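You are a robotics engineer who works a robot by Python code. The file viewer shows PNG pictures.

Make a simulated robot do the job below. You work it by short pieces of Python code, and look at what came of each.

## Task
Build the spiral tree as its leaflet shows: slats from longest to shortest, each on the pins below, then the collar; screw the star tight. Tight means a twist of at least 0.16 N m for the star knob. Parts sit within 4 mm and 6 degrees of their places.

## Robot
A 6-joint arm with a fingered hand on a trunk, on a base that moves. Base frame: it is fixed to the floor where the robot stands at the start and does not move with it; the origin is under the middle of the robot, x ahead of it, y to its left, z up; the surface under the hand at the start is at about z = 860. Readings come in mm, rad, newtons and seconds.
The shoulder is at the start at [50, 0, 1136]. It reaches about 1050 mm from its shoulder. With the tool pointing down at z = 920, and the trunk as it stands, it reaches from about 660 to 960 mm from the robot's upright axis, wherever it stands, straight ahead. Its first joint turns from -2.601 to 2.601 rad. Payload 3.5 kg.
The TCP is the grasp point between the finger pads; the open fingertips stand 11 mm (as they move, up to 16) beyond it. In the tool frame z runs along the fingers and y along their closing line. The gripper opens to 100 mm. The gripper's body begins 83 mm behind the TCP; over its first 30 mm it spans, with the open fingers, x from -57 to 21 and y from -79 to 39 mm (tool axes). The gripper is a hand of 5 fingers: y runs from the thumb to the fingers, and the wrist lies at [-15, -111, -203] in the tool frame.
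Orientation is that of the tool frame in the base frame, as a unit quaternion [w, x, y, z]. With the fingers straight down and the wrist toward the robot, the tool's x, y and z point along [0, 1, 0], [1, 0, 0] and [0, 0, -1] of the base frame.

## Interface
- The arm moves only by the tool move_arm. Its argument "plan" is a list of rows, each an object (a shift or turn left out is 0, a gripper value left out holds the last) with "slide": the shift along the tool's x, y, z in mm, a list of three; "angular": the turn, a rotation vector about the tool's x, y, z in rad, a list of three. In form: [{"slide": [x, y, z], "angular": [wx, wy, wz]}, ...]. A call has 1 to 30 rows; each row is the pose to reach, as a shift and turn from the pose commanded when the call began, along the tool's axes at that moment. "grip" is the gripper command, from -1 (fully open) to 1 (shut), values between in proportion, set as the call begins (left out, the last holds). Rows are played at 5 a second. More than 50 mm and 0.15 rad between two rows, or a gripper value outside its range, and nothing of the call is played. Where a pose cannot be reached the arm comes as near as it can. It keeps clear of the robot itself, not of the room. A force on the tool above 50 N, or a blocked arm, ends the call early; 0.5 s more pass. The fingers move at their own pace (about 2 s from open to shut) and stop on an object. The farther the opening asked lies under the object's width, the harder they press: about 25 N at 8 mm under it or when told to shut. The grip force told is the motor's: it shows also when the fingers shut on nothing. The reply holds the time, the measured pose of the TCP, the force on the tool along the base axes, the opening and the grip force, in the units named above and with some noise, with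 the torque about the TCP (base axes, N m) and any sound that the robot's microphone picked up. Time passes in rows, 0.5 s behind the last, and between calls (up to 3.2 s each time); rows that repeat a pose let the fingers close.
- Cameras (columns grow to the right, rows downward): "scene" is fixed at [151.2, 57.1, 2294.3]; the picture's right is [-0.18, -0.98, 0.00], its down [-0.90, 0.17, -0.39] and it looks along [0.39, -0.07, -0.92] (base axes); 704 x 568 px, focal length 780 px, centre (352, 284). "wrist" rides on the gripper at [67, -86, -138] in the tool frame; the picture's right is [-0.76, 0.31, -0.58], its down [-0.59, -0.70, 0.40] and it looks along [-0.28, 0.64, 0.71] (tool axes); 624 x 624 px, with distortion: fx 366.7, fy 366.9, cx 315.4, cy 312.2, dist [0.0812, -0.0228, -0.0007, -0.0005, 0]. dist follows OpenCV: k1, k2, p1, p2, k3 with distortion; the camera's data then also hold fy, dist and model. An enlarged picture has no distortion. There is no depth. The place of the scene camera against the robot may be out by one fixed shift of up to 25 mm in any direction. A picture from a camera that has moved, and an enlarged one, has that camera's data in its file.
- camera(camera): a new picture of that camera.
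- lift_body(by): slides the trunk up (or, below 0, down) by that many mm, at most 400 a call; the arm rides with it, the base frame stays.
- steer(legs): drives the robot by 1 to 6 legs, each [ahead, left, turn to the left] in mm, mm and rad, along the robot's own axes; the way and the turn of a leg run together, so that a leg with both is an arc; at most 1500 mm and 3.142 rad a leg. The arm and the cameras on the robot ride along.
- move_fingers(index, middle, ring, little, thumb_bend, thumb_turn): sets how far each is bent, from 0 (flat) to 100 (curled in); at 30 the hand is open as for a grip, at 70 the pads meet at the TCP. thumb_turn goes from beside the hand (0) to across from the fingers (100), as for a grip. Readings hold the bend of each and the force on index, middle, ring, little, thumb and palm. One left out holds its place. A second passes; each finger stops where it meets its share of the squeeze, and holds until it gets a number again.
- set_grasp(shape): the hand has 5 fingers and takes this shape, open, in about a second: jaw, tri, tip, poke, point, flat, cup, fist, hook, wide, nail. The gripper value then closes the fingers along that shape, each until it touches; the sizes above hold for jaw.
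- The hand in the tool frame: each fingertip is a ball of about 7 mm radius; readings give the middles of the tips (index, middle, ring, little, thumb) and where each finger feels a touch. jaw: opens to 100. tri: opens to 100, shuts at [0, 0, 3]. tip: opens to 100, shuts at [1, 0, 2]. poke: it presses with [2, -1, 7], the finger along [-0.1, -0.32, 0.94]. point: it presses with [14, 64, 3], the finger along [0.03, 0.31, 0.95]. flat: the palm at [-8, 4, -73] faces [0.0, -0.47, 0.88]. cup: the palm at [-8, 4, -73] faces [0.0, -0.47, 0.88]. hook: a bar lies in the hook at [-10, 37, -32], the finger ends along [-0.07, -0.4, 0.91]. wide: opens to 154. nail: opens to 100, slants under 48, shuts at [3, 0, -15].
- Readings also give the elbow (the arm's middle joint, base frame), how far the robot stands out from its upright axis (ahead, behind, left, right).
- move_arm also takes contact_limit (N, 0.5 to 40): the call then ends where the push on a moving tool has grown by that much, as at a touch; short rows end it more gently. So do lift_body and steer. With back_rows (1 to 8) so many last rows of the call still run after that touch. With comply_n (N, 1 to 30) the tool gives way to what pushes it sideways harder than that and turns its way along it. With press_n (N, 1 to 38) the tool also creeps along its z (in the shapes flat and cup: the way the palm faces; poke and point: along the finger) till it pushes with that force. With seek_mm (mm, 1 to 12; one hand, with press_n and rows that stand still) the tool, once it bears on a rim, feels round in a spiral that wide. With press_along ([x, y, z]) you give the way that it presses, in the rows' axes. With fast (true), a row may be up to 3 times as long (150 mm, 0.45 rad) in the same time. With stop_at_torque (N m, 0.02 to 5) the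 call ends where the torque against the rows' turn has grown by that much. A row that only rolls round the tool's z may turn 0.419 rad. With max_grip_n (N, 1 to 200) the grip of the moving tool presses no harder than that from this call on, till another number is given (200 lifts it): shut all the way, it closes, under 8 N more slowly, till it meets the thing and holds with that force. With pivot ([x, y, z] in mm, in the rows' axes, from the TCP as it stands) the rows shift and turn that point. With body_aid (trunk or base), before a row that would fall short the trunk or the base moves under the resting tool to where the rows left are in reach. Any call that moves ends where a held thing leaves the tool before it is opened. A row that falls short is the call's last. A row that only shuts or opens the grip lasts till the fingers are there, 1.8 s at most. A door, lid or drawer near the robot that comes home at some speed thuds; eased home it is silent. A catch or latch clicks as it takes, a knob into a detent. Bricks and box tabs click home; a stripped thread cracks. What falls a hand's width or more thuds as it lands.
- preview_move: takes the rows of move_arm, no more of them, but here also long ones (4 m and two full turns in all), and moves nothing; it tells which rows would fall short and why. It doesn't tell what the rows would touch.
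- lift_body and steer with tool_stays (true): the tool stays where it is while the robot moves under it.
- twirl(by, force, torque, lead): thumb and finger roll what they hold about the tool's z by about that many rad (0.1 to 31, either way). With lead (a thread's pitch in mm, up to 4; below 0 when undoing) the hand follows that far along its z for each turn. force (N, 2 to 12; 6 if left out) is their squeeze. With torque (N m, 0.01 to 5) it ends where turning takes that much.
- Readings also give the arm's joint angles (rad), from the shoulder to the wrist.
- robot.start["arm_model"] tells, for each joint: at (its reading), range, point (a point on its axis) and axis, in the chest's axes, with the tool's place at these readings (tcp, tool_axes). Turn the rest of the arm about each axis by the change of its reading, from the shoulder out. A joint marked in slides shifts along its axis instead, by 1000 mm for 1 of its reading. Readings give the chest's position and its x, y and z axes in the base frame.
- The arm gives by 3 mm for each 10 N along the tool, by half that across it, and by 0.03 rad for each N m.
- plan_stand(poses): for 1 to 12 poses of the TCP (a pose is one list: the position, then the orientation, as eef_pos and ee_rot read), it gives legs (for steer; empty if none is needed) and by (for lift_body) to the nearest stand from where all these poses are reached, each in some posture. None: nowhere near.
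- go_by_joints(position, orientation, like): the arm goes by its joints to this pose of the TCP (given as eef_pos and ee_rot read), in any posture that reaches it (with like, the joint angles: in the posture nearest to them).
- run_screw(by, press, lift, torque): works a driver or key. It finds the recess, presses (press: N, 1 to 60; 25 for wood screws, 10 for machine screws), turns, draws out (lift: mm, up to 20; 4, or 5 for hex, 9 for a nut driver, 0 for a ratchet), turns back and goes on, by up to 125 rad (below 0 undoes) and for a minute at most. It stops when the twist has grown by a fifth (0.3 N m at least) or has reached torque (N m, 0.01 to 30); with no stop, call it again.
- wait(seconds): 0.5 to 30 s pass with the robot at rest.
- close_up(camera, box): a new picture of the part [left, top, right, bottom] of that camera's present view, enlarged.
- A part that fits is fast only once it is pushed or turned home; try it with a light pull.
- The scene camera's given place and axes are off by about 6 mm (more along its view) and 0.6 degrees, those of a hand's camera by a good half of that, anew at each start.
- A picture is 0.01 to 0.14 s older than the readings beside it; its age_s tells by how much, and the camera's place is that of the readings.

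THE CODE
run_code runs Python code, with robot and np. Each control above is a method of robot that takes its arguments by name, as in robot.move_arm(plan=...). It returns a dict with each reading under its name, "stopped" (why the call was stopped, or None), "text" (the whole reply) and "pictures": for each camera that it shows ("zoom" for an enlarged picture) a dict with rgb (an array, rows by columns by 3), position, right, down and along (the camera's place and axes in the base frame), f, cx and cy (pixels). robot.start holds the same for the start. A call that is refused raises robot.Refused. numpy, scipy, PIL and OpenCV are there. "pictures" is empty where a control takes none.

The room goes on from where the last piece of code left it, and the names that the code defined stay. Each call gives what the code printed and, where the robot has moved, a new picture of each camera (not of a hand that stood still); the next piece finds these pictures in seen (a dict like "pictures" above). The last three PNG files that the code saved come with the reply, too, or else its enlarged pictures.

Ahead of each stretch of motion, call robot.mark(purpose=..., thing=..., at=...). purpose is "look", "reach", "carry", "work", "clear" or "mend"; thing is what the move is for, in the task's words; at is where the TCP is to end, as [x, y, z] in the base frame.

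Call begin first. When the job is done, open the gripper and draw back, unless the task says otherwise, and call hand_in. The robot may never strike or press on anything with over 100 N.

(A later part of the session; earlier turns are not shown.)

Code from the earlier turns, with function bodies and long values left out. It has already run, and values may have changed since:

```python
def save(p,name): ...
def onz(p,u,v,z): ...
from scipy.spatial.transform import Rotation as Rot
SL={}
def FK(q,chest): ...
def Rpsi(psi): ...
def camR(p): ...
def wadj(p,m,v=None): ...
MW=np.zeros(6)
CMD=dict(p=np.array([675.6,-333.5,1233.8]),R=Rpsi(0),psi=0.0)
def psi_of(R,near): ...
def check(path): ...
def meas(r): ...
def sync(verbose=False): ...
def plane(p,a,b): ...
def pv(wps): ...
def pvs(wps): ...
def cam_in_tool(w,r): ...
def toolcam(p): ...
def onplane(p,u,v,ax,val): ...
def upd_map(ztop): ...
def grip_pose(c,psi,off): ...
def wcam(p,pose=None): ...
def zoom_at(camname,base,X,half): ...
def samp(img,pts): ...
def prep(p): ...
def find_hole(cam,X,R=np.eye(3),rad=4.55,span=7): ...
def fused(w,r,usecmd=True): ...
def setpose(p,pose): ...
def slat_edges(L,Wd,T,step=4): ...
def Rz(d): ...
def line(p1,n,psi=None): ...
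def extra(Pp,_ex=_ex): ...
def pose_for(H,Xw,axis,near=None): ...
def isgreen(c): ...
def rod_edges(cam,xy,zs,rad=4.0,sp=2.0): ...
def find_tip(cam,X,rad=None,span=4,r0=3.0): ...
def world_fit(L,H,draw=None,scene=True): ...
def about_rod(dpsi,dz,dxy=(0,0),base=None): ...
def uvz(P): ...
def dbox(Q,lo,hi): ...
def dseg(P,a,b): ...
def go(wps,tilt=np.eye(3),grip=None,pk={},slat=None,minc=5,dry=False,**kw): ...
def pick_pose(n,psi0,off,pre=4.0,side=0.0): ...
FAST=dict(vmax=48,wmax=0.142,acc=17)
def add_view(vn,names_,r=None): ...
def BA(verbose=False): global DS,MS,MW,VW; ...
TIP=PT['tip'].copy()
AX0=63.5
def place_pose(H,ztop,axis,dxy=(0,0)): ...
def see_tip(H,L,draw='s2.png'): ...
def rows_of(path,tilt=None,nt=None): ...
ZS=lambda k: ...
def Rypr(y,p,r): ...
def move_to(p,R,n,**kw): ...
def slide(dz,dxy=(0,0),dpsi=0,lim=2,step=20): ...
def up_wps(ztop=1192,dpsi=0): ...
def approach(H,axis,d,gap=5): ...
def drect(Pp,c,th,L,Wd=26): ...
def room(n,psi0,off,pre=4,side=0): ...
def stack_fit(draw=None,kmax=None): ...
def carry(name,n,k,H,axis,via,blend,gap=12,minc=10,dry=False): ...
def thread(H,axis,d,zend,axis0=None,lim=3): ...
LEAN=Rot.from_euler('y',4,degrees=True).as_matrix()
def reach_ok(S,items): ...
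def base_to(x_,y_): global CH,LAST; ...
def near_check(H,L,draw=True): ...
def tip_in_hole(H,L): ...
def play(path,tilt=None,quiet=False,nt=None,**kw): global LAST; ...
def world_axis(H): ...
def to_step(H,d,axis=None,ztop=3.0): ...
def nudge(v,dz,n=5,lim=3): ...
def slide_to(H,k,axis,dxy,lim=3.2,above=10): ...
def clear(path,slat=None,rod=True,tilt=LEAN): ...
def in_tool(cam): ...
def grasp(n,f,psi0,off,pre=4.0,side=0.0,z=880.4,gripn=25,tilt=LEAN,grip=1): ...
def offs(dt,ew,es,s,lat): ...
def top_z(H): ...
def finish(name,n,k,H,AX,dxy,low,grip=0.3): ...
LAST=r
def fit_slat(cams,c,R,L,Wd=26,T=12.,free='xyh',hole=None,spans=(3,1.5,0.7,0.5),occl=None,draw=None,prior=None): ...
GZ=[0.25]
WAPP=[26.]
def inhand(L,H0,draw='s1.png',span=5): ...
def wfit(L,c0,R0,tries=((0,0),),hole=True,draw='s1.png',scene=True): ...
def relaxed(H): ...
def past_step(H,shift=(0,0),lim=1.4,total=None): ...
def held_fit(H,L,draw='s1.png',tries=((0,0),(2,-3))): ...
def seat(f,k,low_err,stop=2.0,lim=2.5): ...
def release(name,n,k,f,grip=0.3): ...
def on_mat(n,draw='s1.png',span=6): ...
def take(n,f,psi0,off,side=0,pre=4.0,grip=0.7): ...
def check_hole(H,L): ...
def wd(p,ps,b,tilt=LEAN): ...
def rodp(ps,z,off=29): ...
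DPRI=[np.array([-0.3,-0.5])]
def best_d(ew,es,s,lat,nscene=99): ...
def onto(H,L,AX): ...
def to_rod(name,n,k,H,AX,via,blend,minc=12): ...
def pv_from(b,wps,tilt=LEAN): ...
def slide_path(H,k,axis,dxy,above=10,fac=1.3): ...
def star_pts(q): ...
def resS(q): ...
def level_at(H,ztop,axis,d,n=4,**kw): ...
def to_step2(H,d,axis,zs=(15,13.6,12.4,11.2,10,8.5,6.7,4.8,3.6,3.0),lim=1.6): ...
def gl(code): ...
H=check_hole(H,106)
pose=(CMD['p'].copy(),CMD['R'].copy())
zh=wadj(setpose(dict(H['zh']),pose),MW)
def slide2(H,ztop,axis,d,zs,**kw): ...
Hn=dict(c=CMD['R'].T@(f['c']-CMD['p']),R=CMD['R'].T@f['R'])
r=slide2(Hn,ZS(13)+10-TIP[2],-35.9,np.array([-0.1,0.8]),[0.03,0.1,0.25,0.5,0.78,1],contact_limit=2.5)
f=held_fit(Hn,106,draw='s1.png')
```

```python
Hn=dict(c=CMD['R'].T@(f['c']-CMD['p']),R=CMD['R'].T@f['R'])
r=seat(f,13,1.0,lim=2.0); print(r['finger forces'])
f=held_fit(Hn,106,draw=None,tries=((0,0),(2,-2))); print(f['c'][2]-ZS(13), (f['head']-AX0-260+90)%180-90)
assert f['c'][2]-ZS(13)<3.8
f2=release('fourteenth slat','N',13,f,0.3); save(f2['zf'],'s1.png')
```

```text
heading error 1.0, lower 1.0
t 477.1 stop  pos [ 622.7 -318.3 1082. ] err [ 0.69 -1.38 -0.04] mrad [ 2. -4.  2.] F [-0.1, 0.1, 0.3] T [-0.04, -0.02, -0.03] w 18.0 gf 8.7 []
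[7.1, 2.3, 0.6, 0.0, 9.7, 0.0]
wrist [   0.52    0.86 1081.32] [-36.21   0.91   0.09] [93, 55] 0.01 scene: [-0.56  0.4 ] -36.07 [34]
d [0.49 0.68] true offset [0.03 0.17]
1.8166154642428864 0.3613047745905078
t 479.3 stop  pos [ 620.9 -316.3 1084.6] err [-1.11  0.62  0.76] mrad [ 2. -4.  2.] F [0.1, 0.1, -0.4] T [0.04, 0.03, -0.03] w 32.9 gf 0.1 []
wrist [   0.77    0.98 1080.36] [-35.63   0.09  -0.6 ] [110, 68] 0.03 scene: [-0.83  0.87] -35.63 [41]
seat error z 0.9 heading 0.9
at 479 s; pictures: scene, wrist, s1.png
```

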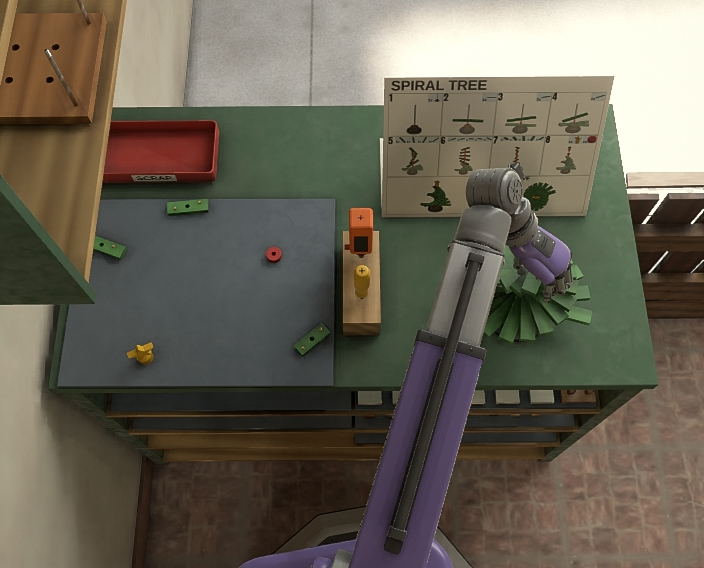

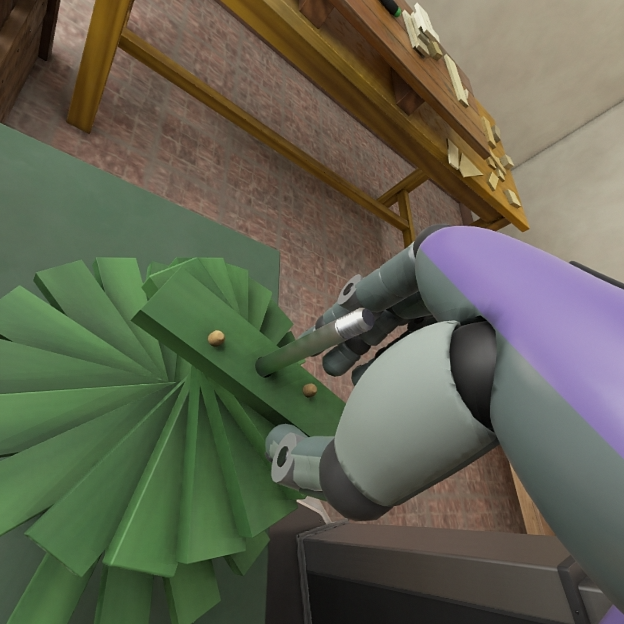

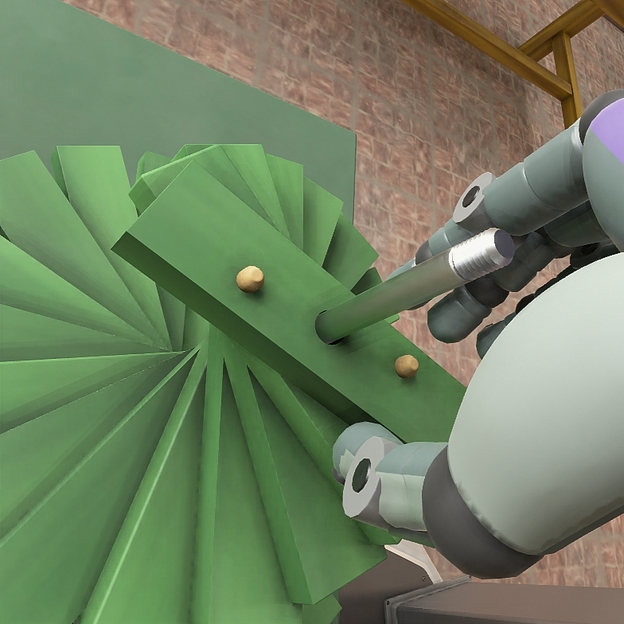

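```python
print(room('O',-31,15))
g,ps,ax=pick_pose('O',-31,15)
wps=up_wps(1178,8)+[(750,30,1172,-62),(g[0]-30,g[1]-90,985,ps),(g[0]-3,g[1]-10,950,ps),(*g,918,ps)]
robot.mark(purpose='reach',thing='fifteenth slat',at=[float(g[0]),float(g[1]),880.4])
r=go(wps,tilt=LEAN,pk=dict(blend=[15,40,100,60,25],**FAST),minc=8)
f=on_mat('O'); print(f['ok'],LAST['fingertips'])
```

```text
(array([909.5, 446.3]), np.float64(-27.3), {}, {'wall': (11, 0, 20)})
23 rows; clearance {'cab': (15, 15, 19), 'wall': (11, 22, 20), 'rod': (19, 0, 0)}
t 485.0 stop  pos [909.6 446.  917.3] err [ 0.1  -0.32 -0.7 ] mrad [-1.  1. -0.] F [0.1, 0.0, -0.1] T [-0.04, 0.04, 0.01] w 32.9 gf 0.0 []
O moved [-0.63  1.48] 0.07 hole r 4.66 e 0.02 [102, 65] rms 0.15 W 25.84
True [[5.6, 24.8, 4.1], [-11.0, 24.9, 3.8], [-26.8, 25.0, -0.3], [-42.5, 26.9, -11.5], [0.1, -25.5, 3.3]]
at 485 s; pictures: scene, wrist, s1.png
```

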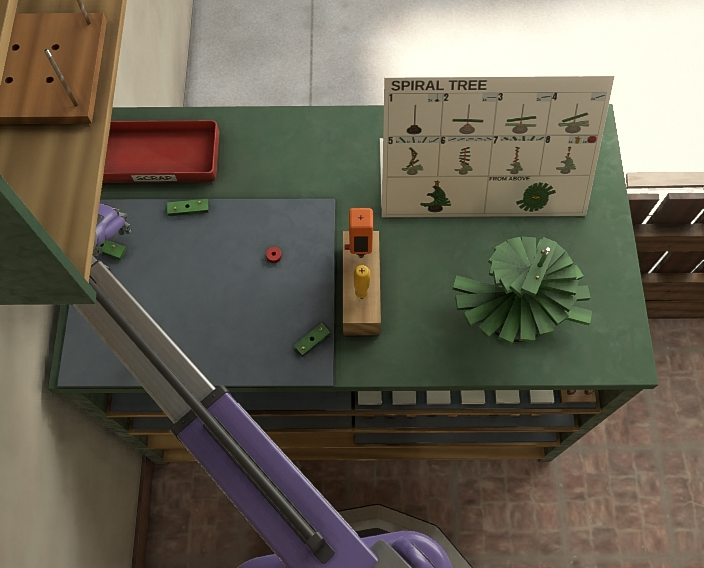

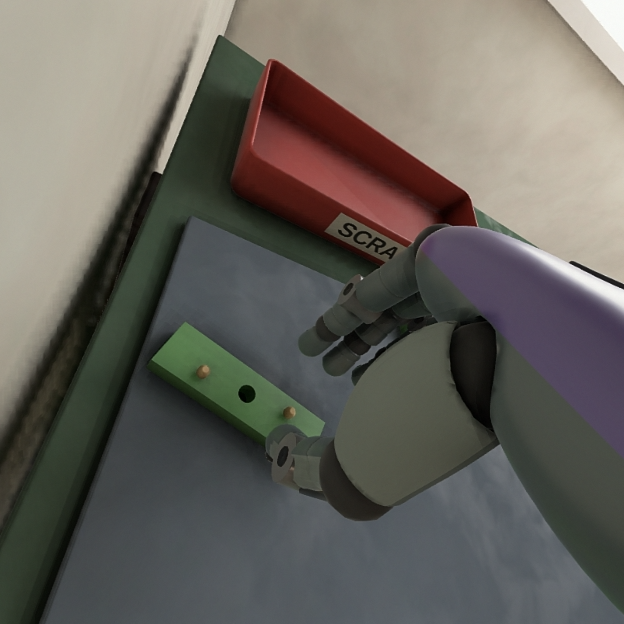

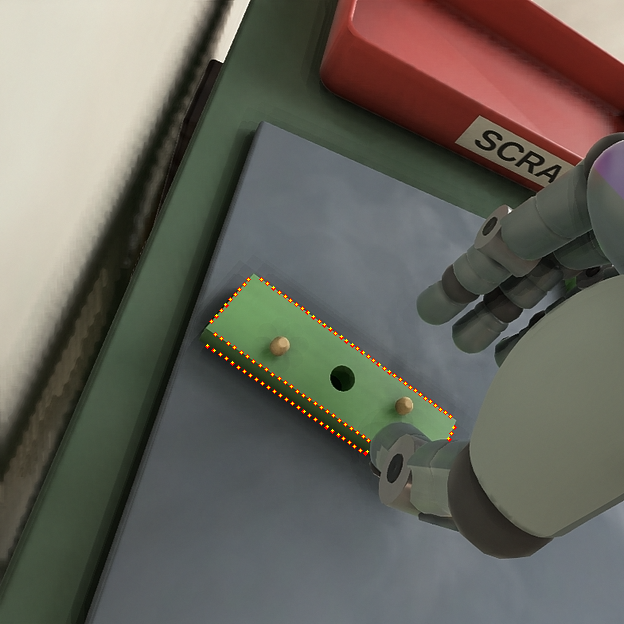

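```python
H=take('O',f,-31,15,-1); AX=(AX0+20*14+0.4)%180-180; print(AX,H['c'],H['eul'])
H['c']=H['c']+[0,0.5,-0.4]
c=CMD['p']; ps0=CMD['psi']
via=[(c[0]-2,c[1]-5,935,ps0),(c[0]-50,c[1]-140,990,ps0-10),(745,20,1190,-65)]
p=carry('fifteenth slat','O',14,H,AX,via,[25,70,90],dry=True); print(p[-1])
```

```text
t 488.6 stop stopped in row 10: the force o pos [908.3 447.3 881. ] err [ 0.3  -0.95 -0.59] mrad [-5. -1. -3.] F [-1.0, -0.8, 1.2] T [-0.04, -0.04, 0.0] w 32.6 gf 0.1 []
[0.0, 1.6, 0.1, 0.0, 0.0, 0.0]
t 491.4 stop  pos [908.5 448.6 881.1] err [ 0.5   0.35 -0.49] mrad [-1.  1. -1.] F [-0.1, 0.9, 1.2] T [0.03, 0.0, -0.01] w 19.6 gf 16.2 []
[9.3, 3.2, 2.3, 0.1, 14.7, 0.1] [[7.2, 16.2, 3.4], [-10.8, 15.7, 2.6], [-27.0, 15.8, 0.1], [-42.9, 13.2, -11.3], [-0.4, -19.0, 2.3]]
in hand [14.37 -1.04  0.94] ypr [-2.07  3.63 -0.02] WT [25.84 11.9 ] z0 0.03 n [91, 46] rms 0.16 hole r 4.62 e 0.02
-16.100000000000023 [14.37 -1.84  1.79] [-0.87  4.93 -0.02]
26 {'cab': (22, 7, 19), 'wall': (10, 0, 20), 'rod': (45, 22, 51)}
every row is in reach
[ 627.15 -325.48 1164.7  -105.24]
at 491 s; pictures: scene, wrist, s1.png
```

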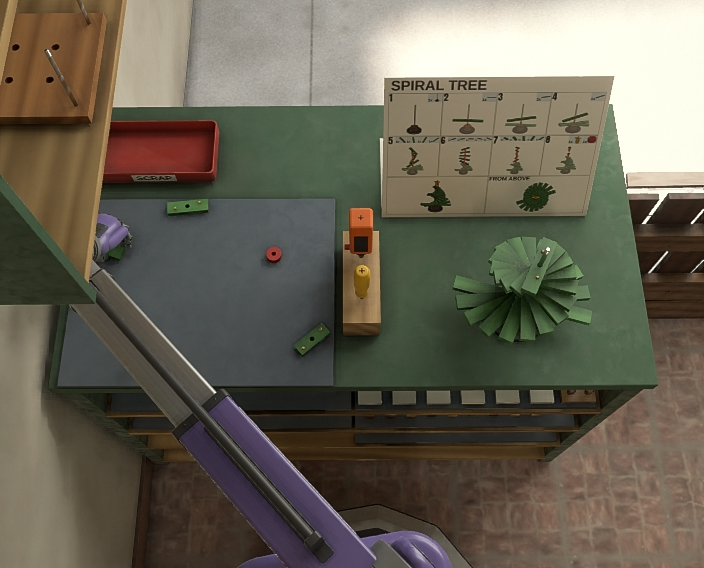

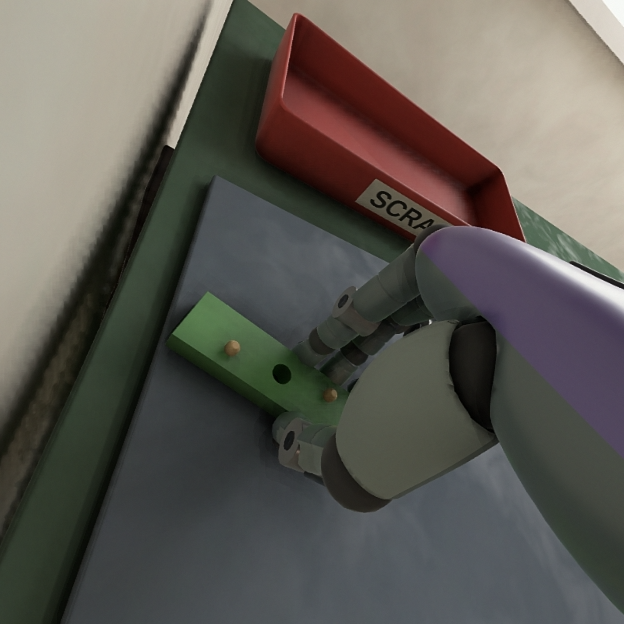

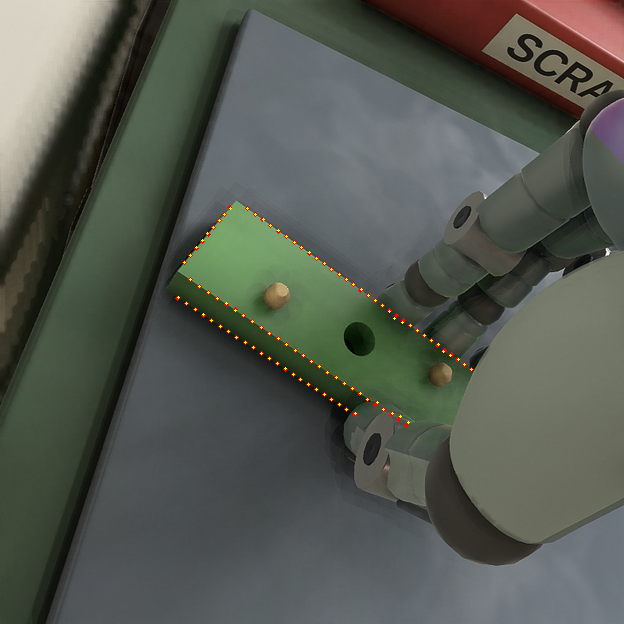

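```python
r=carry('fifteenth slat','O',14,H,AX,via,[25,70,90],gap=7,minc=8)
DPRI[0]=np.array([0.2,0.5])
H,ew,es,s,lat,fs=near_check(dict(c=H['c']+[0,0.7,-0.3],R=H['R']),94,draw=True); d=best_d(ew,es,s,lat,fs['n'][0]); print(top_z(H))
```

```text
26 {'cab': (22, 7, 19), 'wall': (10, 0, 20), 'rod': (40, 22, 51)}
t 497.5 stop  pos [ 627.9 -326.  1160. ] err [ 0.75 -0.52  0.3 ] mrad [-1.  1. -1.] F [-0.1, 0.0, -0.5] T [-0.01, -0.04, -0.02] w 19.6 gf 15.2 []
[9.1, 3.1, 1.9, 0.0, 13.9, 0.0] [[5.5, 16.3, 4.2], [-10.8, 15.7, 2.6], [-27.0, 15.8, 0.1], [-42.9, 13.2, -11.3], [-0.4, -19.0, 2.3]]
in hand [14.53 -0.97  1.1 ] ypr [-2.2   3.78  0.02] WT [25.82 11.89] z0 0.15 n [84, 44] rms 0.03 hole r 4.63 e 0.04
hole-rod: commanded frame [ 0.13 -0.2 ] side by wrist 1.12 (rod -0.89) | scene [-0.05 -0.82] side 0.51 [40] heading -17.77 [-17.44  -0.84   0.45] s [ 0.75 -0.67]
d [-0.13  0.86] true offset [ 0.26 -1.06]
19.293925283603585
at 498 s; pictures: scene, wrist, s1.png, s2.png
```

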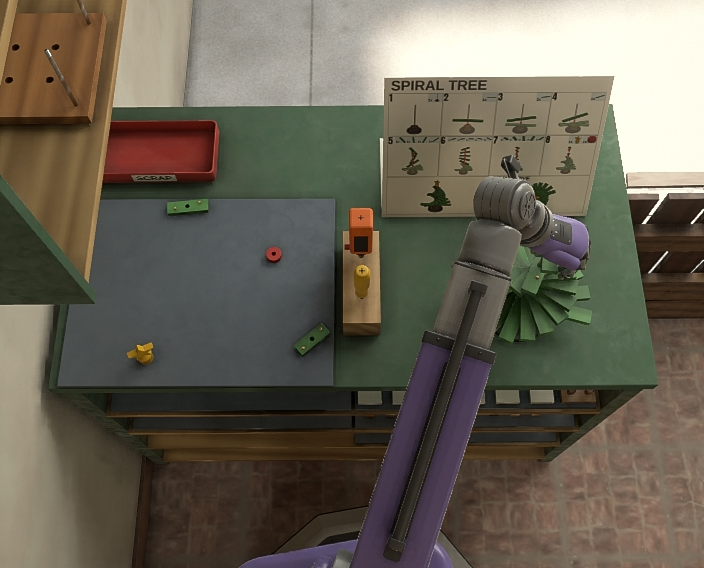

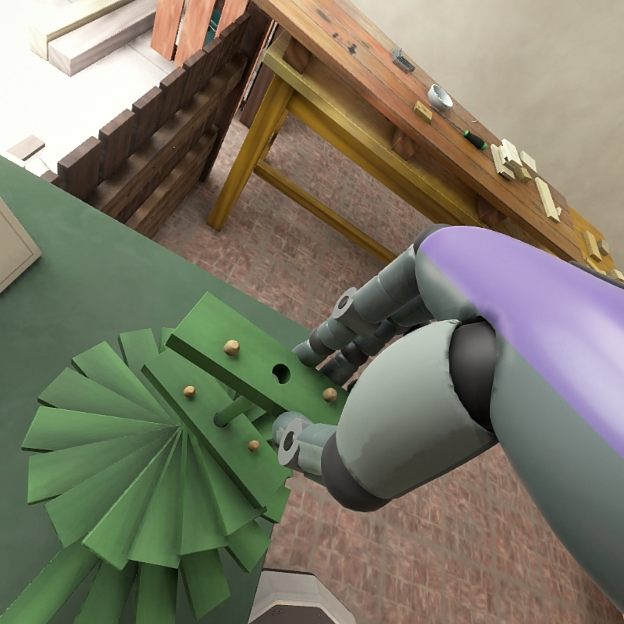

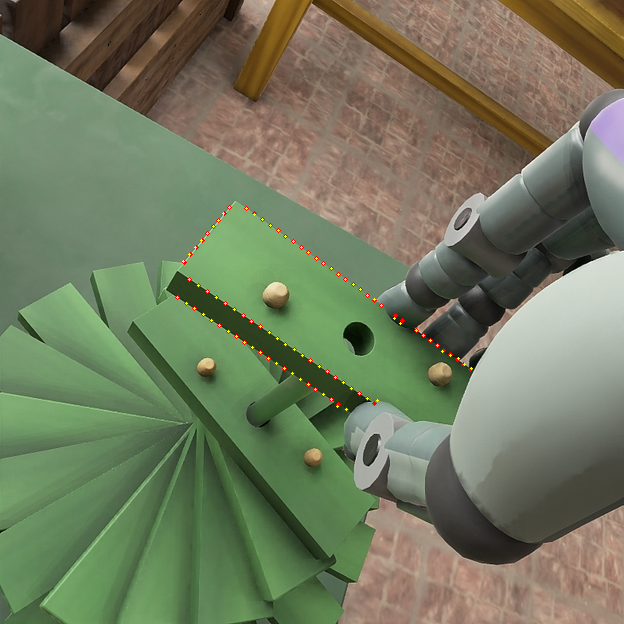

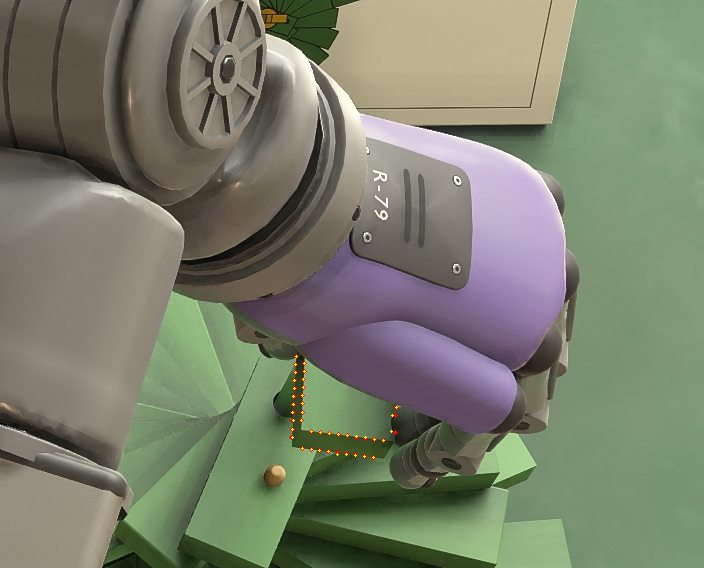

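```python
r=to_step2(H,d,AX,zs=(18,16,14,12.5,11.2,9.8,8,6,4.2,3.0)); print(r['finger forces'])
if not r['stopped']: H=check_hole(H,94); print(H['eul'])
```

```text
t 499.9 stop  pos [ 627.8 -325.4 1144.7] err [ 0.97 -0.65  1.  ] mrad [-3.  3. -4.] F [0.6, -0.2, 0.2] T [-0.05, -0.01, 0.02] w 19.6 gf 14.6 []
[8.9, 3.0, 1.9, 0.0, 13.9, 0.1]
in hand [14.5  -0.96  1.13] ypr [-2.14  3.71  0.01] WT [25.82 11.89] z0 0.19 n [83, 44] rms 0.13 hole r 4.63 e 0.02
tip seen [-0.6   0.36] side -0.69 rod -0.58 top-tip [0.44 0.5  2.97] bottom-tip [ 0.41  0.57 -9.03] ypr [-16.04   0.23   0.28] scene top-rod [0.24 0.08] [40] s [ 0.75 -0.66]
top at 3.0 offset [0.29 0.37]
[-2.14  3.71  0.01]
at 500 s; pictures: scene, wrist, s1.png
```

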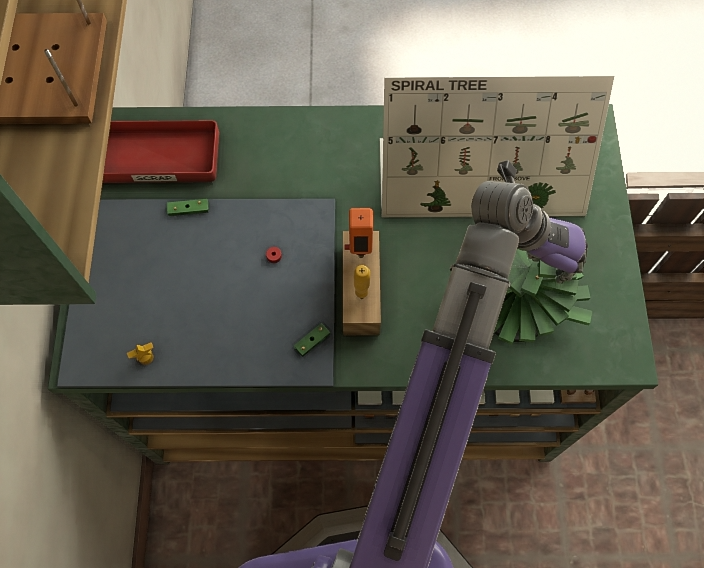

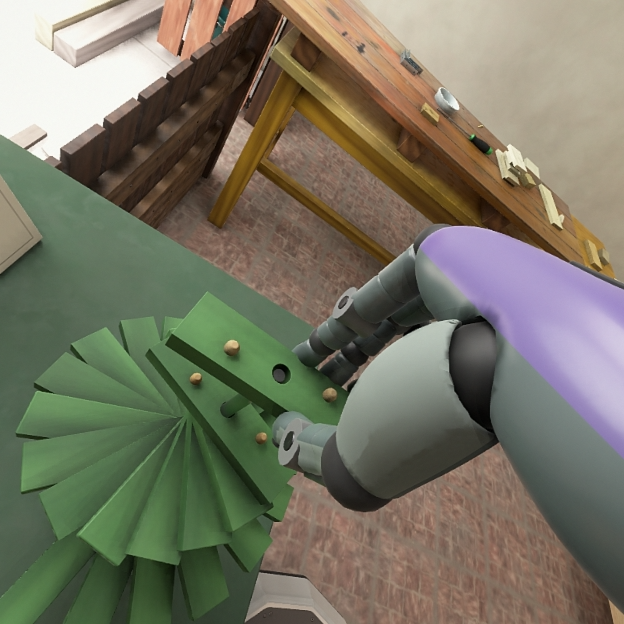

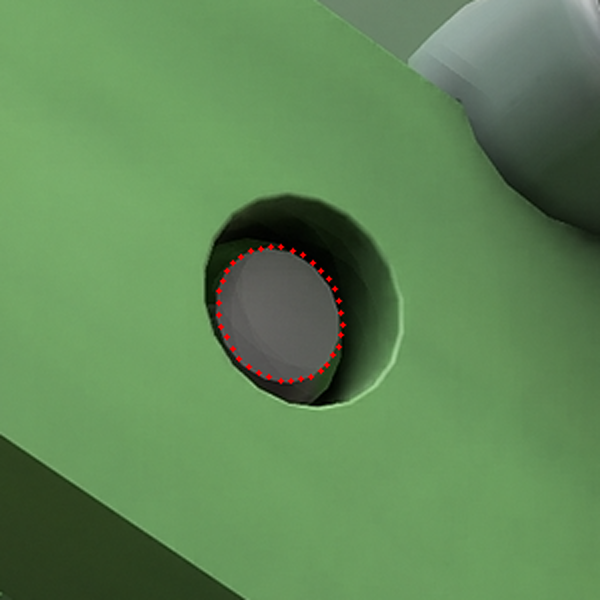

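```python
r=past_step(H,-0.9*H['off']); print(r['stopped'],r['finger forces'])
H=check_hole(H,94); print(H['eul'])
if top_z(H)<-0.5 and not r['stopped']:
    o_=H['off'] if np.linalg.norm(H['off'])<0.9 else np.zeros(2)
    f=finish('fifteenth slat','O',14,H,AX,-0.8*o_,0.9)
```

```text
t 501.8 stop  pos [ 626.4 -324.7 1139.5] err [-0.17  0.38  0.38] mrad [-3.  3. -4.] F [0.2, 0.6, -0.6] T [0.0, 0.01, 0.01] w 19.6 gf 14.3 []
None [9.1, 3.0, 1.9, 0.0, 13.9, 0.1]
in hand [14.55 -0.92  1.18] ypr [-2.27  3.85 -0.02] WT [25.84 11.9 ] z0 0.20 n [86, 44] rms 0.13 hole r 4.70 e 0.02
tip seen [1.72 1.56] side 0.26 rod -0.30 top-tip [-2.1  -1.09 -1.65] bottom-tip [ -2.16  -1.01 -13.65] ypr [-16.17   0.37   0.26] scene top-rod [-0.58  0.2 ] [43] s [ 0.75 -0.66]
top at -1.6 offset [-2.14 -1.03]
[-2.27  3.85 -0.02]
t 503.9 stop  pos [ 627.  -325.6 1102.3] err [ 0.44 -0.5   0.51] mrad [-1.  1. -5.] F [0.5, 0.5, 0.4] T [-0.02, -0.02, 0.01] w 19.6 gf 14.5 []
wrist [  -0.31    0.42 1101.55] [-16.3    0.46   0.2 ] [84, 53] 0.02 scene: [-0.4   0.17] -16.73 [41]
d [0.09 0.34] true offset [-0.4   0.08]
heading error -0.0, lower 0.9
t 505.5 stop  pos [ 626.4 -325.6 1093.3] err [-0.47 -0.36 -0.44] mrad [-1.  5. -3.] F [-0.8, -0.3, 0.0] T [0.01, -0.02, -0.02] w 19.8 gf 14.3 []
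wrist [   0.04    0.57 1093.24] [-16.34   0.92  -0.34] [82, 54] 0.00 scene: [-0.35  0.19] -16.52 [40]
d [0.14 0.57] true offset [-0.1 -0. ]
t 507.8 stop  pos [ 627.4 -325.2 1095. ] err [ 0.53  0.04 -0.54] mrad [-1.  5. -3.] F [-0.2, -0.4, -0.2] T [-0.01, 0.01, -0.01] w 32.5 gf 0.0 []
wrist [  -0.5     0.85 1091.09] [-14.89  -0.47  -0.22] [91, 64] 0.02 scene: [-0.54  0.53] -15.14 [44]
seat error z -0.4 heading 1.6
at 508 s; pictures: scene, wrist, s1.png
```

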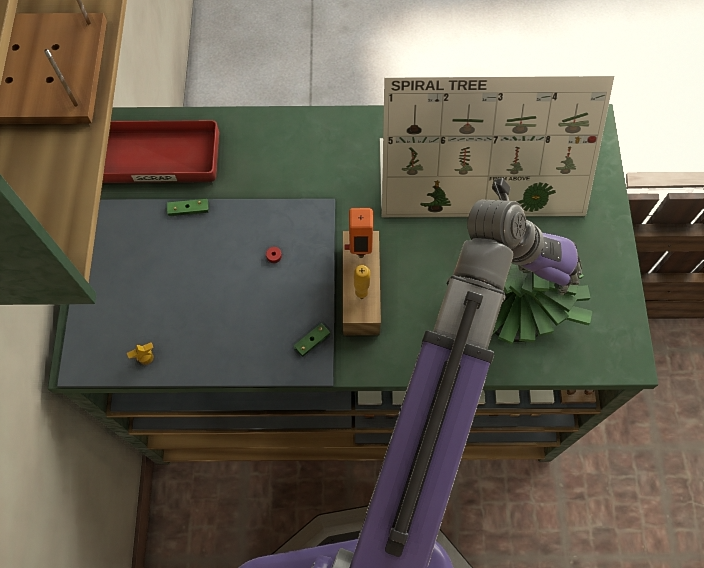

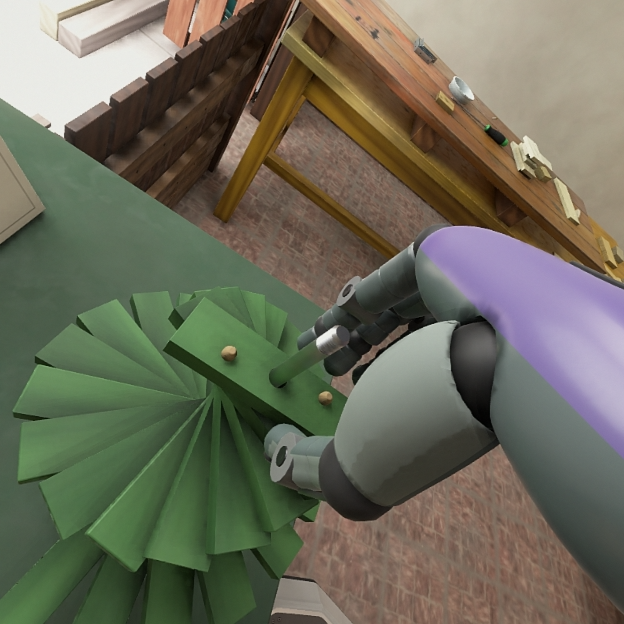

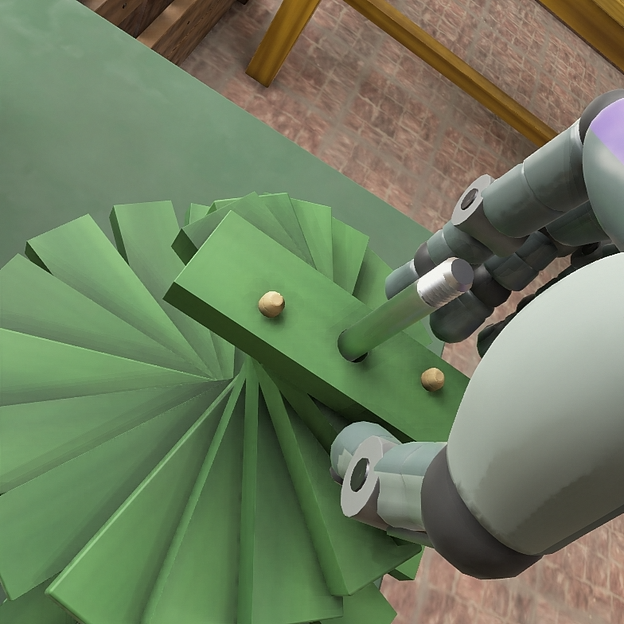

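```python
print(room('P',-4,10))
g,ps,ax=pick_pose('P',-4,10)
wps=up_wps(1175,6)+[(760,30,1172,-45),(g[0]-25,g[1]-35,1000,ps-4),(*g,955,ps),(*g,918,ps)]
robot.mark(purpose='reach',thing='sixteenth slat',at=[float(g[0]),float(g[1]),881.3])
r=go(wps,tilt=LEAN,pk=dict(blend=[15,40,100,60,25],**FAST),minc=8)
f=on_mat('P'); print(f['ok'],LAST['fingertips'])
```

```text
(array([974. , 271.5]), np.float64(0.2), {}, {})
21 rows; clearance {'orange': (57, 10, 2), 'rod': (14, 0, 0)}
t 513.0 stop  pos [974.6 272.  918. ] err [0.61 0.46 0.  ] mrad [-0.  1.  0.] F [-0.4, 0.1, 0.3] T [-0.01, 0.0, 0.04] w 32.5 gf 0.1 []
P moved [-0.72  0.34] -0.36 hole r 4.73 e 0.03 [87, 61] rms 0.12 W 25.95
True [[6.7, 24.8, 4.5], [-10.2, 23.9, 2.8], [-27.4, 24.3, 0.0], [-42.8, 27.4, -10.6], [-0.1, -25.6, 2.8]]
at 513 s; pictures: scene, wrist, s1.png
```

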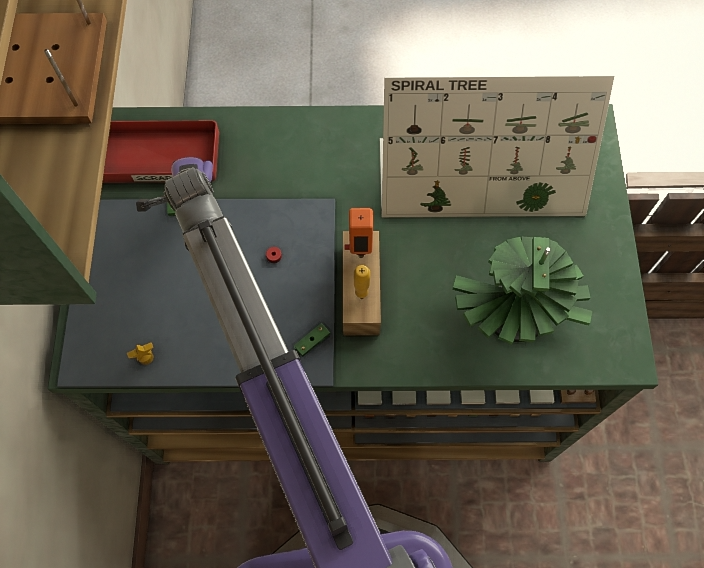

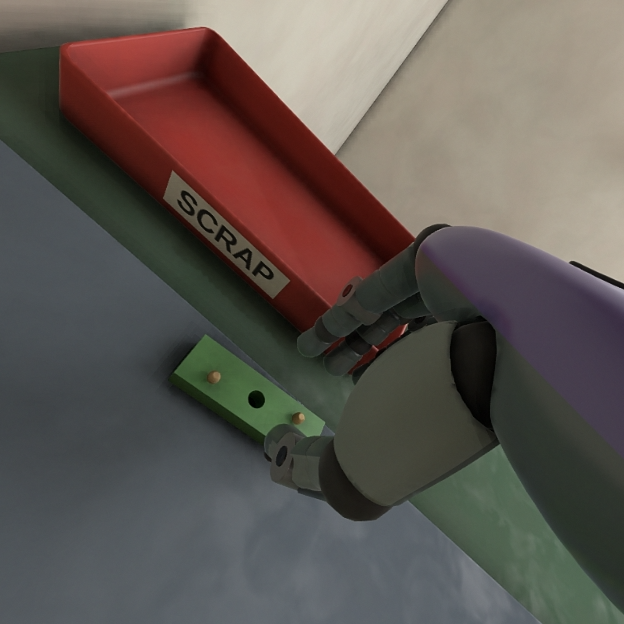

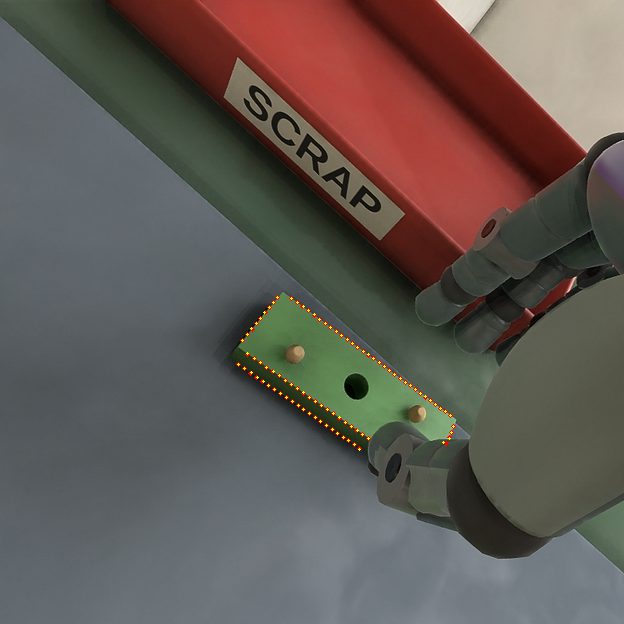

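```python
def take2(n,f,psi0,off,side=0,pre=4.0,grip=0.7,z=880.4):
    WAPP[0]=f['dim'][1]; H=grasp(n,f,psi0,off,pre,side,z=z,grip=grip); H['c']=H['c']+[0,-0.5,0]
    GZ[0]=0.1; H=inhand(SL[n]['L'],H); GZ[0]=0.2
    assert LAST['grip_force']>10
    return dict(c=H['c']+[0,-0.2,0.2],R=H['R'],eul=H['eul'])
H=take2('P',f,-4,10,-0.5,z=881.3); AX=(AX0+20*15+0.9)%180; print(AX,H['c'],H['eul'])
c=CMD['p']; ps0=CMD['psi']
via=[(c[0]-3,c[1],945,ps0),(c[0]-60,c[1]-70,1040,ps0-10),(760,30,1190,-45)]
p=carry('sixteenth slat','P',15,H,AX,via,[25,70,90],gap=7,dry=True); print(p[-1])
```

```text
t 515.4 stop  pos [973.  270.7 881.4] err [ 0.29 -1.18  0.1 ] mrad [-2.  3.  1.] F [-0.2, -0.1, 0.3] T [0.0, 0.02, -0.02] w 32.5 gf 0.0 []
[0.1, 0.1, 0.0, 0.0, 0.0, 0.1]
t 517.9 stop  pos [972.9 270.7 881.5] err [ 0.19 -1.18  0.2 ] mrad [-2.  3.  1.] F [-0.3, 0.6, 0.7] T [-0.01, 0.0, -0.01] w 19.2 gf 13.6 []
[10.7, 1.8, 2.2, 0.1, 14.7, 0.0] [[6.6, 15.4, 4.5], [-11.6, 16.1, 3.0], [-28.1, 15.8, 0.0], [-42.8, 13.1, -11.9], [-0.5, -20.4, 3.5]]
in hand [10.4  -1.63  0.83] ypr [-1.98  4.16 -0.09] WT [25.98 11.92] z0 0.07 n [76, 47] rms 0.16 hole r 4.76 e 0.05
4.399999999999977 [10.4  -1.83  1.03] [-1.98  4.16 -0.09]
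24 {'rod': (39, 20, 48)}
every row is in reach
[ 631.25 -330.95 1159.8   -83.63]
at 518 s; pictures: scene, wrist, s1.png
```

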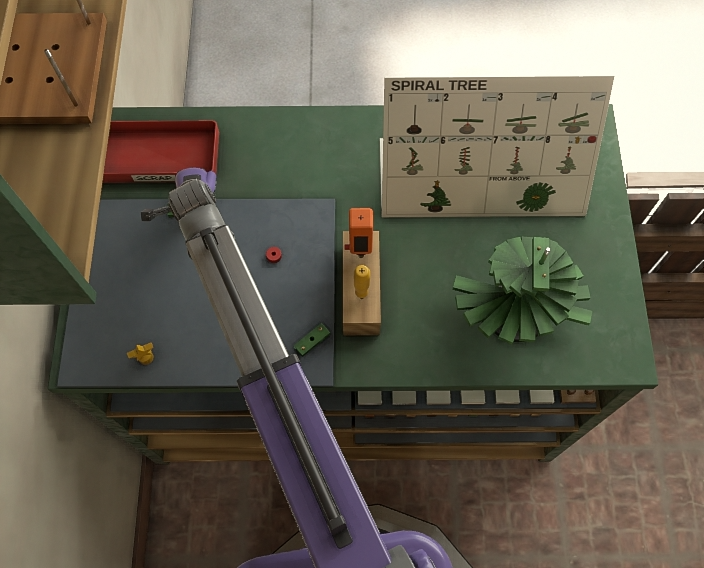

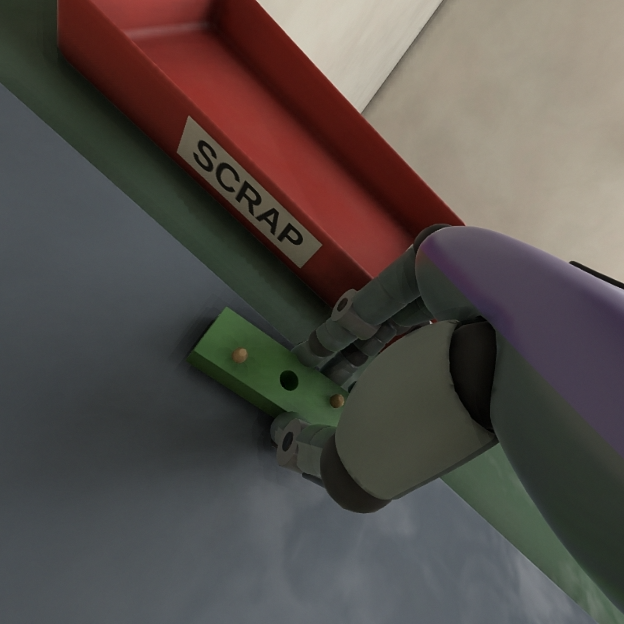

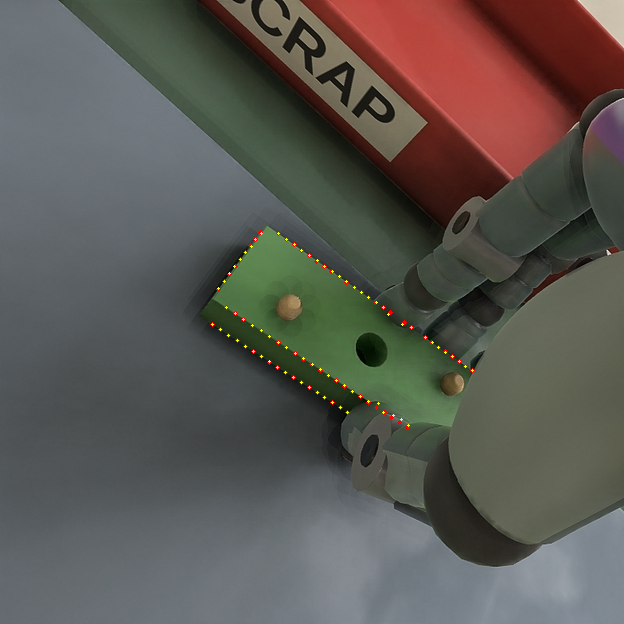

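```python
r=carry('sixteenth slat','P',15,H,AX,via,[25,70,90],gap=7,minc=8)
DPRI[0]=np.array([-0.1,0.4])
H,ew,es,s,lat,fs=near_check(dict(c=H['c']+[0,0.7,-0.3],R=H['R']),82,draw=True); d=best_d(ew,es,s,lat,fs['n'][0]); print(top_z(H))
```

```text
24 {'rod': (39, 20, 48)}
t 523.9 stop  pos [ 630.8 -331.4 1160.1] err [-0.45 -0.45  0.3 ] mrad [2. 1. 3.] F [0.5, 0.8, -0.8] T [0.02, 0.02, -0.02] w 19.7 gf 14.6 []
[10.9, 1.0, 2.2, 0.0, 14.0, 0.1] [[6.3, 15.1, 4.2], [-11.6, 16.1, 3.0], [-27.5, 14.0, 0.1], [-42.8, 13.1, -11.9], [0.6, -20.1, 3.6]]
in hand [10.59 -1.07  1.03] ypr [-3.96  4.89  0.28] WT [26.   11.93] z0 0.15 n [71, 42] rms 0.15 hole r 4.71 e 0.05
hole-rod: commanded frame [ 0.37 -0.54] side by wrist 0.82 (rod -0.26) | scene [ 0.29 -0.32] side 0.39 [34] heading 2.47 [2.43 1.04 0.8 ] s [ 0.92 -0.4 ]
d [-0.17  0.09] true offset [ 0.55 -0.63]
19.00169604756934
at 524 s; pictures: scene, wrist, s1.png, s2.png
```

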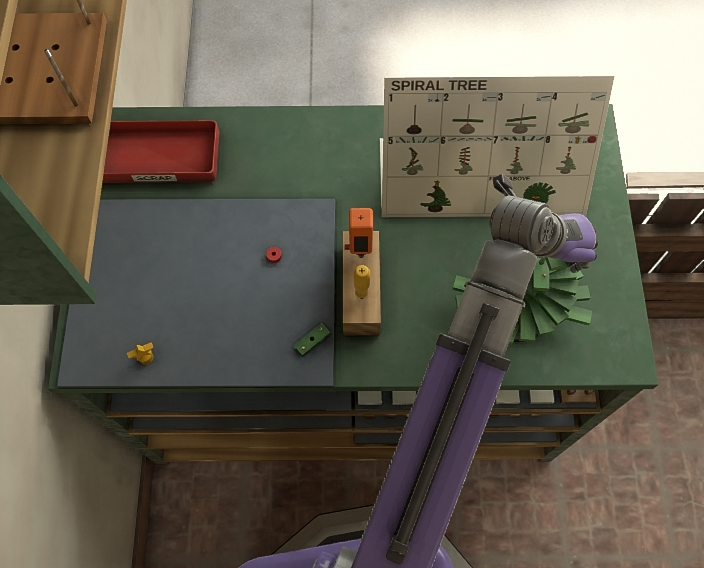

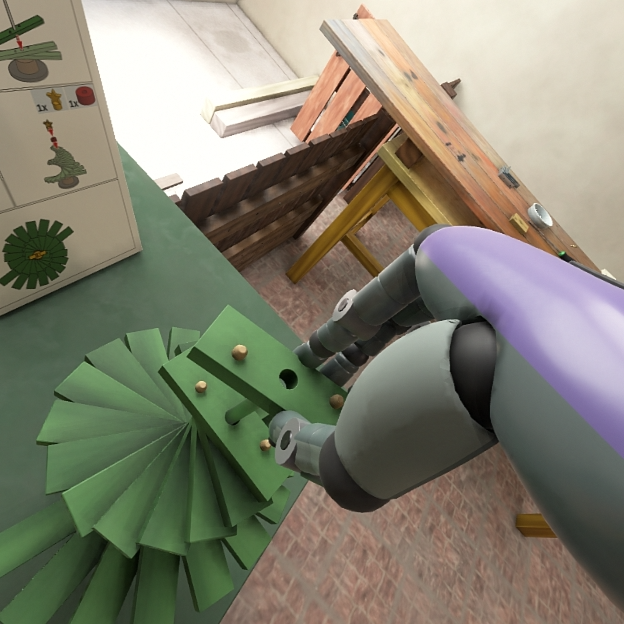

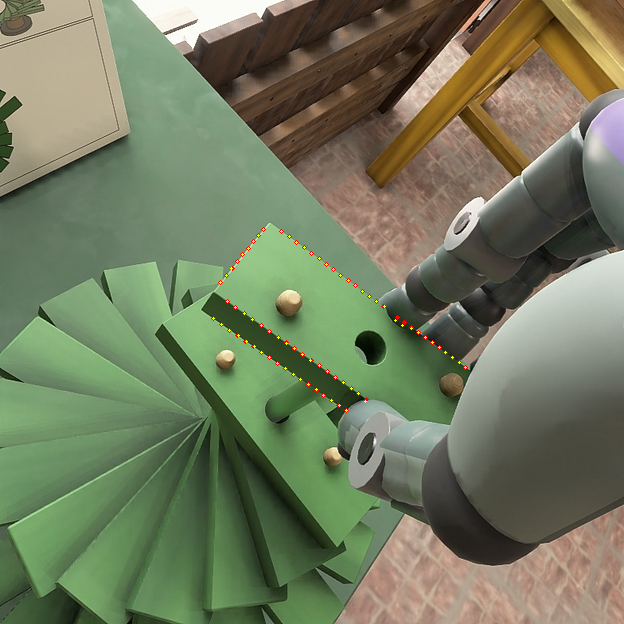

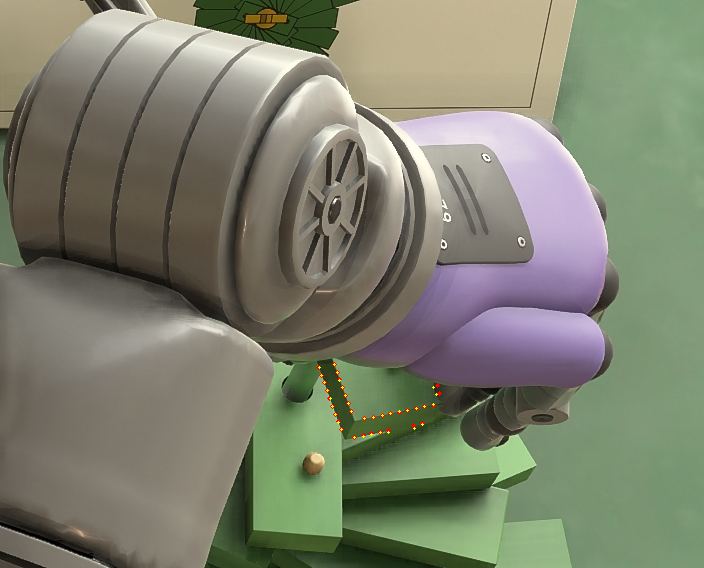

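```python
r=to_step2(H,d,AX,zs=(18,16,14,12.5,11.2,9.8,8,6,4.2,3.0)); print(r['finger forces'])
if not r['stopped']: H=check_hole(H,82); print(H['eul'])
```

```text
t 526.2 stop  pos [ 630.2 -331.3 1142.9] err [-0.59 -0.62 -0.77] mrad [-1.  2.  2.] F [0.4, 0.6, -0.3] T [0.04, 0.01, -0.01] w 19.1 gf 13.5 []
[9.7, 1.2, 2.8, 0.0, 13.6, 0.1]
in hand [10.27 -1.58  0.8 ] ypr [-0.78  3.94  0.77] WT [25.99 11.92] z0 0.12 n [71, 44] rms 0.17 hole r 4.70 e 0.05
tip seen [-0.44 -0.12] side -0.37 rod -0.16 top-tip [-0.14  0.67  3.2 ] bottom-tip [-0.02  0.8  -8.8 ] ypr [ 7.57 -0.64  0.54] scene top-rod [-0.59  0.43] [31] s [ 0.94 -0.34]
top at 3.2 offset [-0.19  0.61]
[-0.78  3.94  0.77]
at 526 s; pictures: scene, wrist, s1.png
```

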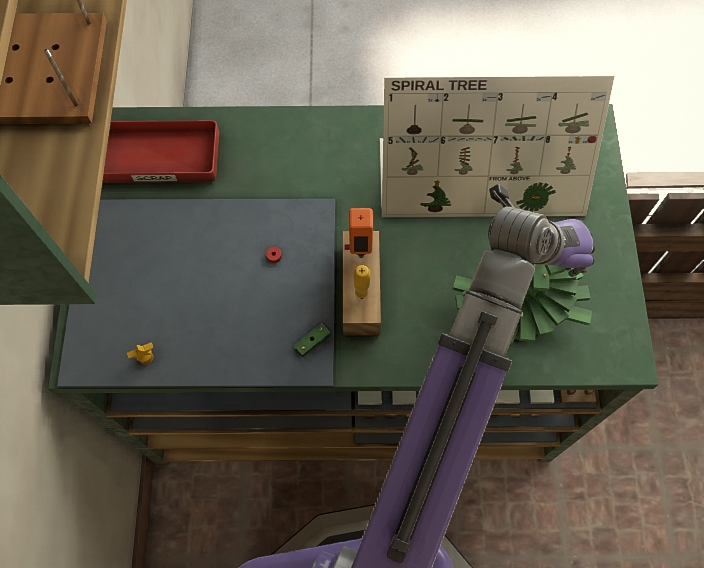

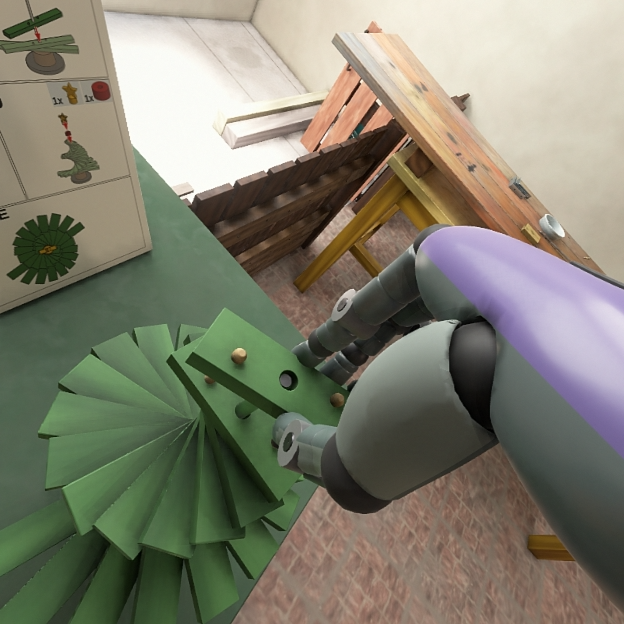

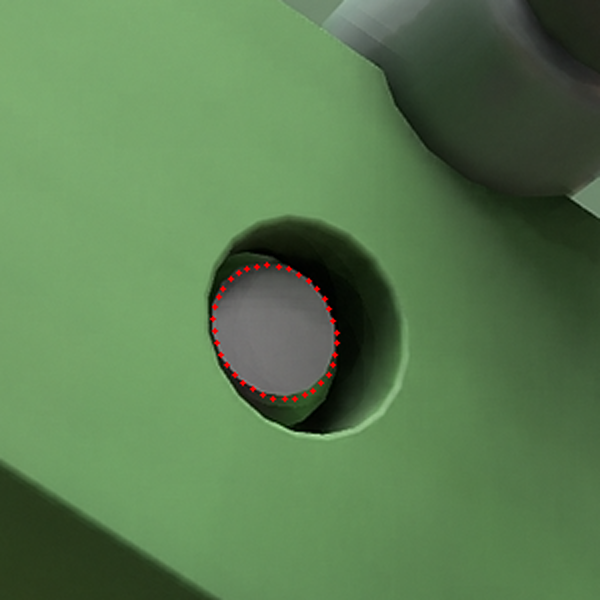

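```python
r=past_step(H,-0.9*H['off']); print(r['stopped'],r['finger forces'])
H=check_hole(H,82); print(H['eul'])
assert top_z(H)<-0.5 and not r['stopped']
o_=H['off'] if np.linalg.norm(H['off'])<0.9 else np.zeros(2)
r=slide_to(H,15,AX,-0.8*o_); print(r['finger forces'])
f=held_fit(H,82,draw=None); print((f['head']-AX0-300+90)%180-90)
```

```text
t 528.1 stop  pos [ 630.9 -332.2 1140.3] err [-0.05 -0.97  1.43] mrad [-1.  2.  2.] F [0.3, 0.5, -0.2] T [0.0, -0.05, 0.0] w 19.4 gf 14.2 []
None [9.4, 1.1, 2.4, 0.0, 12.9, 0.0]
in hand [10.32 -1.57  0.84] ypr [-1.2   4.01  0.66] WT [25.98 11.92] z0 0.14 n [72, 44] rms 0.16 hole r 4.75 e 0.02
tip seen [0.2  0.12] side 0.15 rod -0.03 top-tip [-0.56 -0.12 -1.64] bottom-tip [ -0.45  -0.01 -13.64] ypr [ 7.16 -0.57  0.46] scene top-rod [-0.28 -0.3 ] [30] s [ 0.94 -0.34]
top at -1.6 offset [-0.44 -0.1 ]
[-1.2   4.01  0.66]
t 529.9 stop  pos [ 632.1 -331.  1113.5] err [ 0.93 -0.35 -0.03] mrad [-1.  4.  0.] F [-0.2, 0.2, -0.7] T [0.0, 0.03, 0.02] w 19.3 gf 14.3 []
[9.7, 0.8, 2.1, 0.0, 13.0, 0.0]
wrist [   0.41    0.14 1113.66] [3.28 0.18 0.45] [68, 46] 0.12 scene: [ 0.53 -0.2 ] 3.81 [31]
d [-0.35  0.5 ] true offset [ 0.76 -0.36]
0.04828096489569589
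at 530 s; pictures: scene, wrist, s1.png
```

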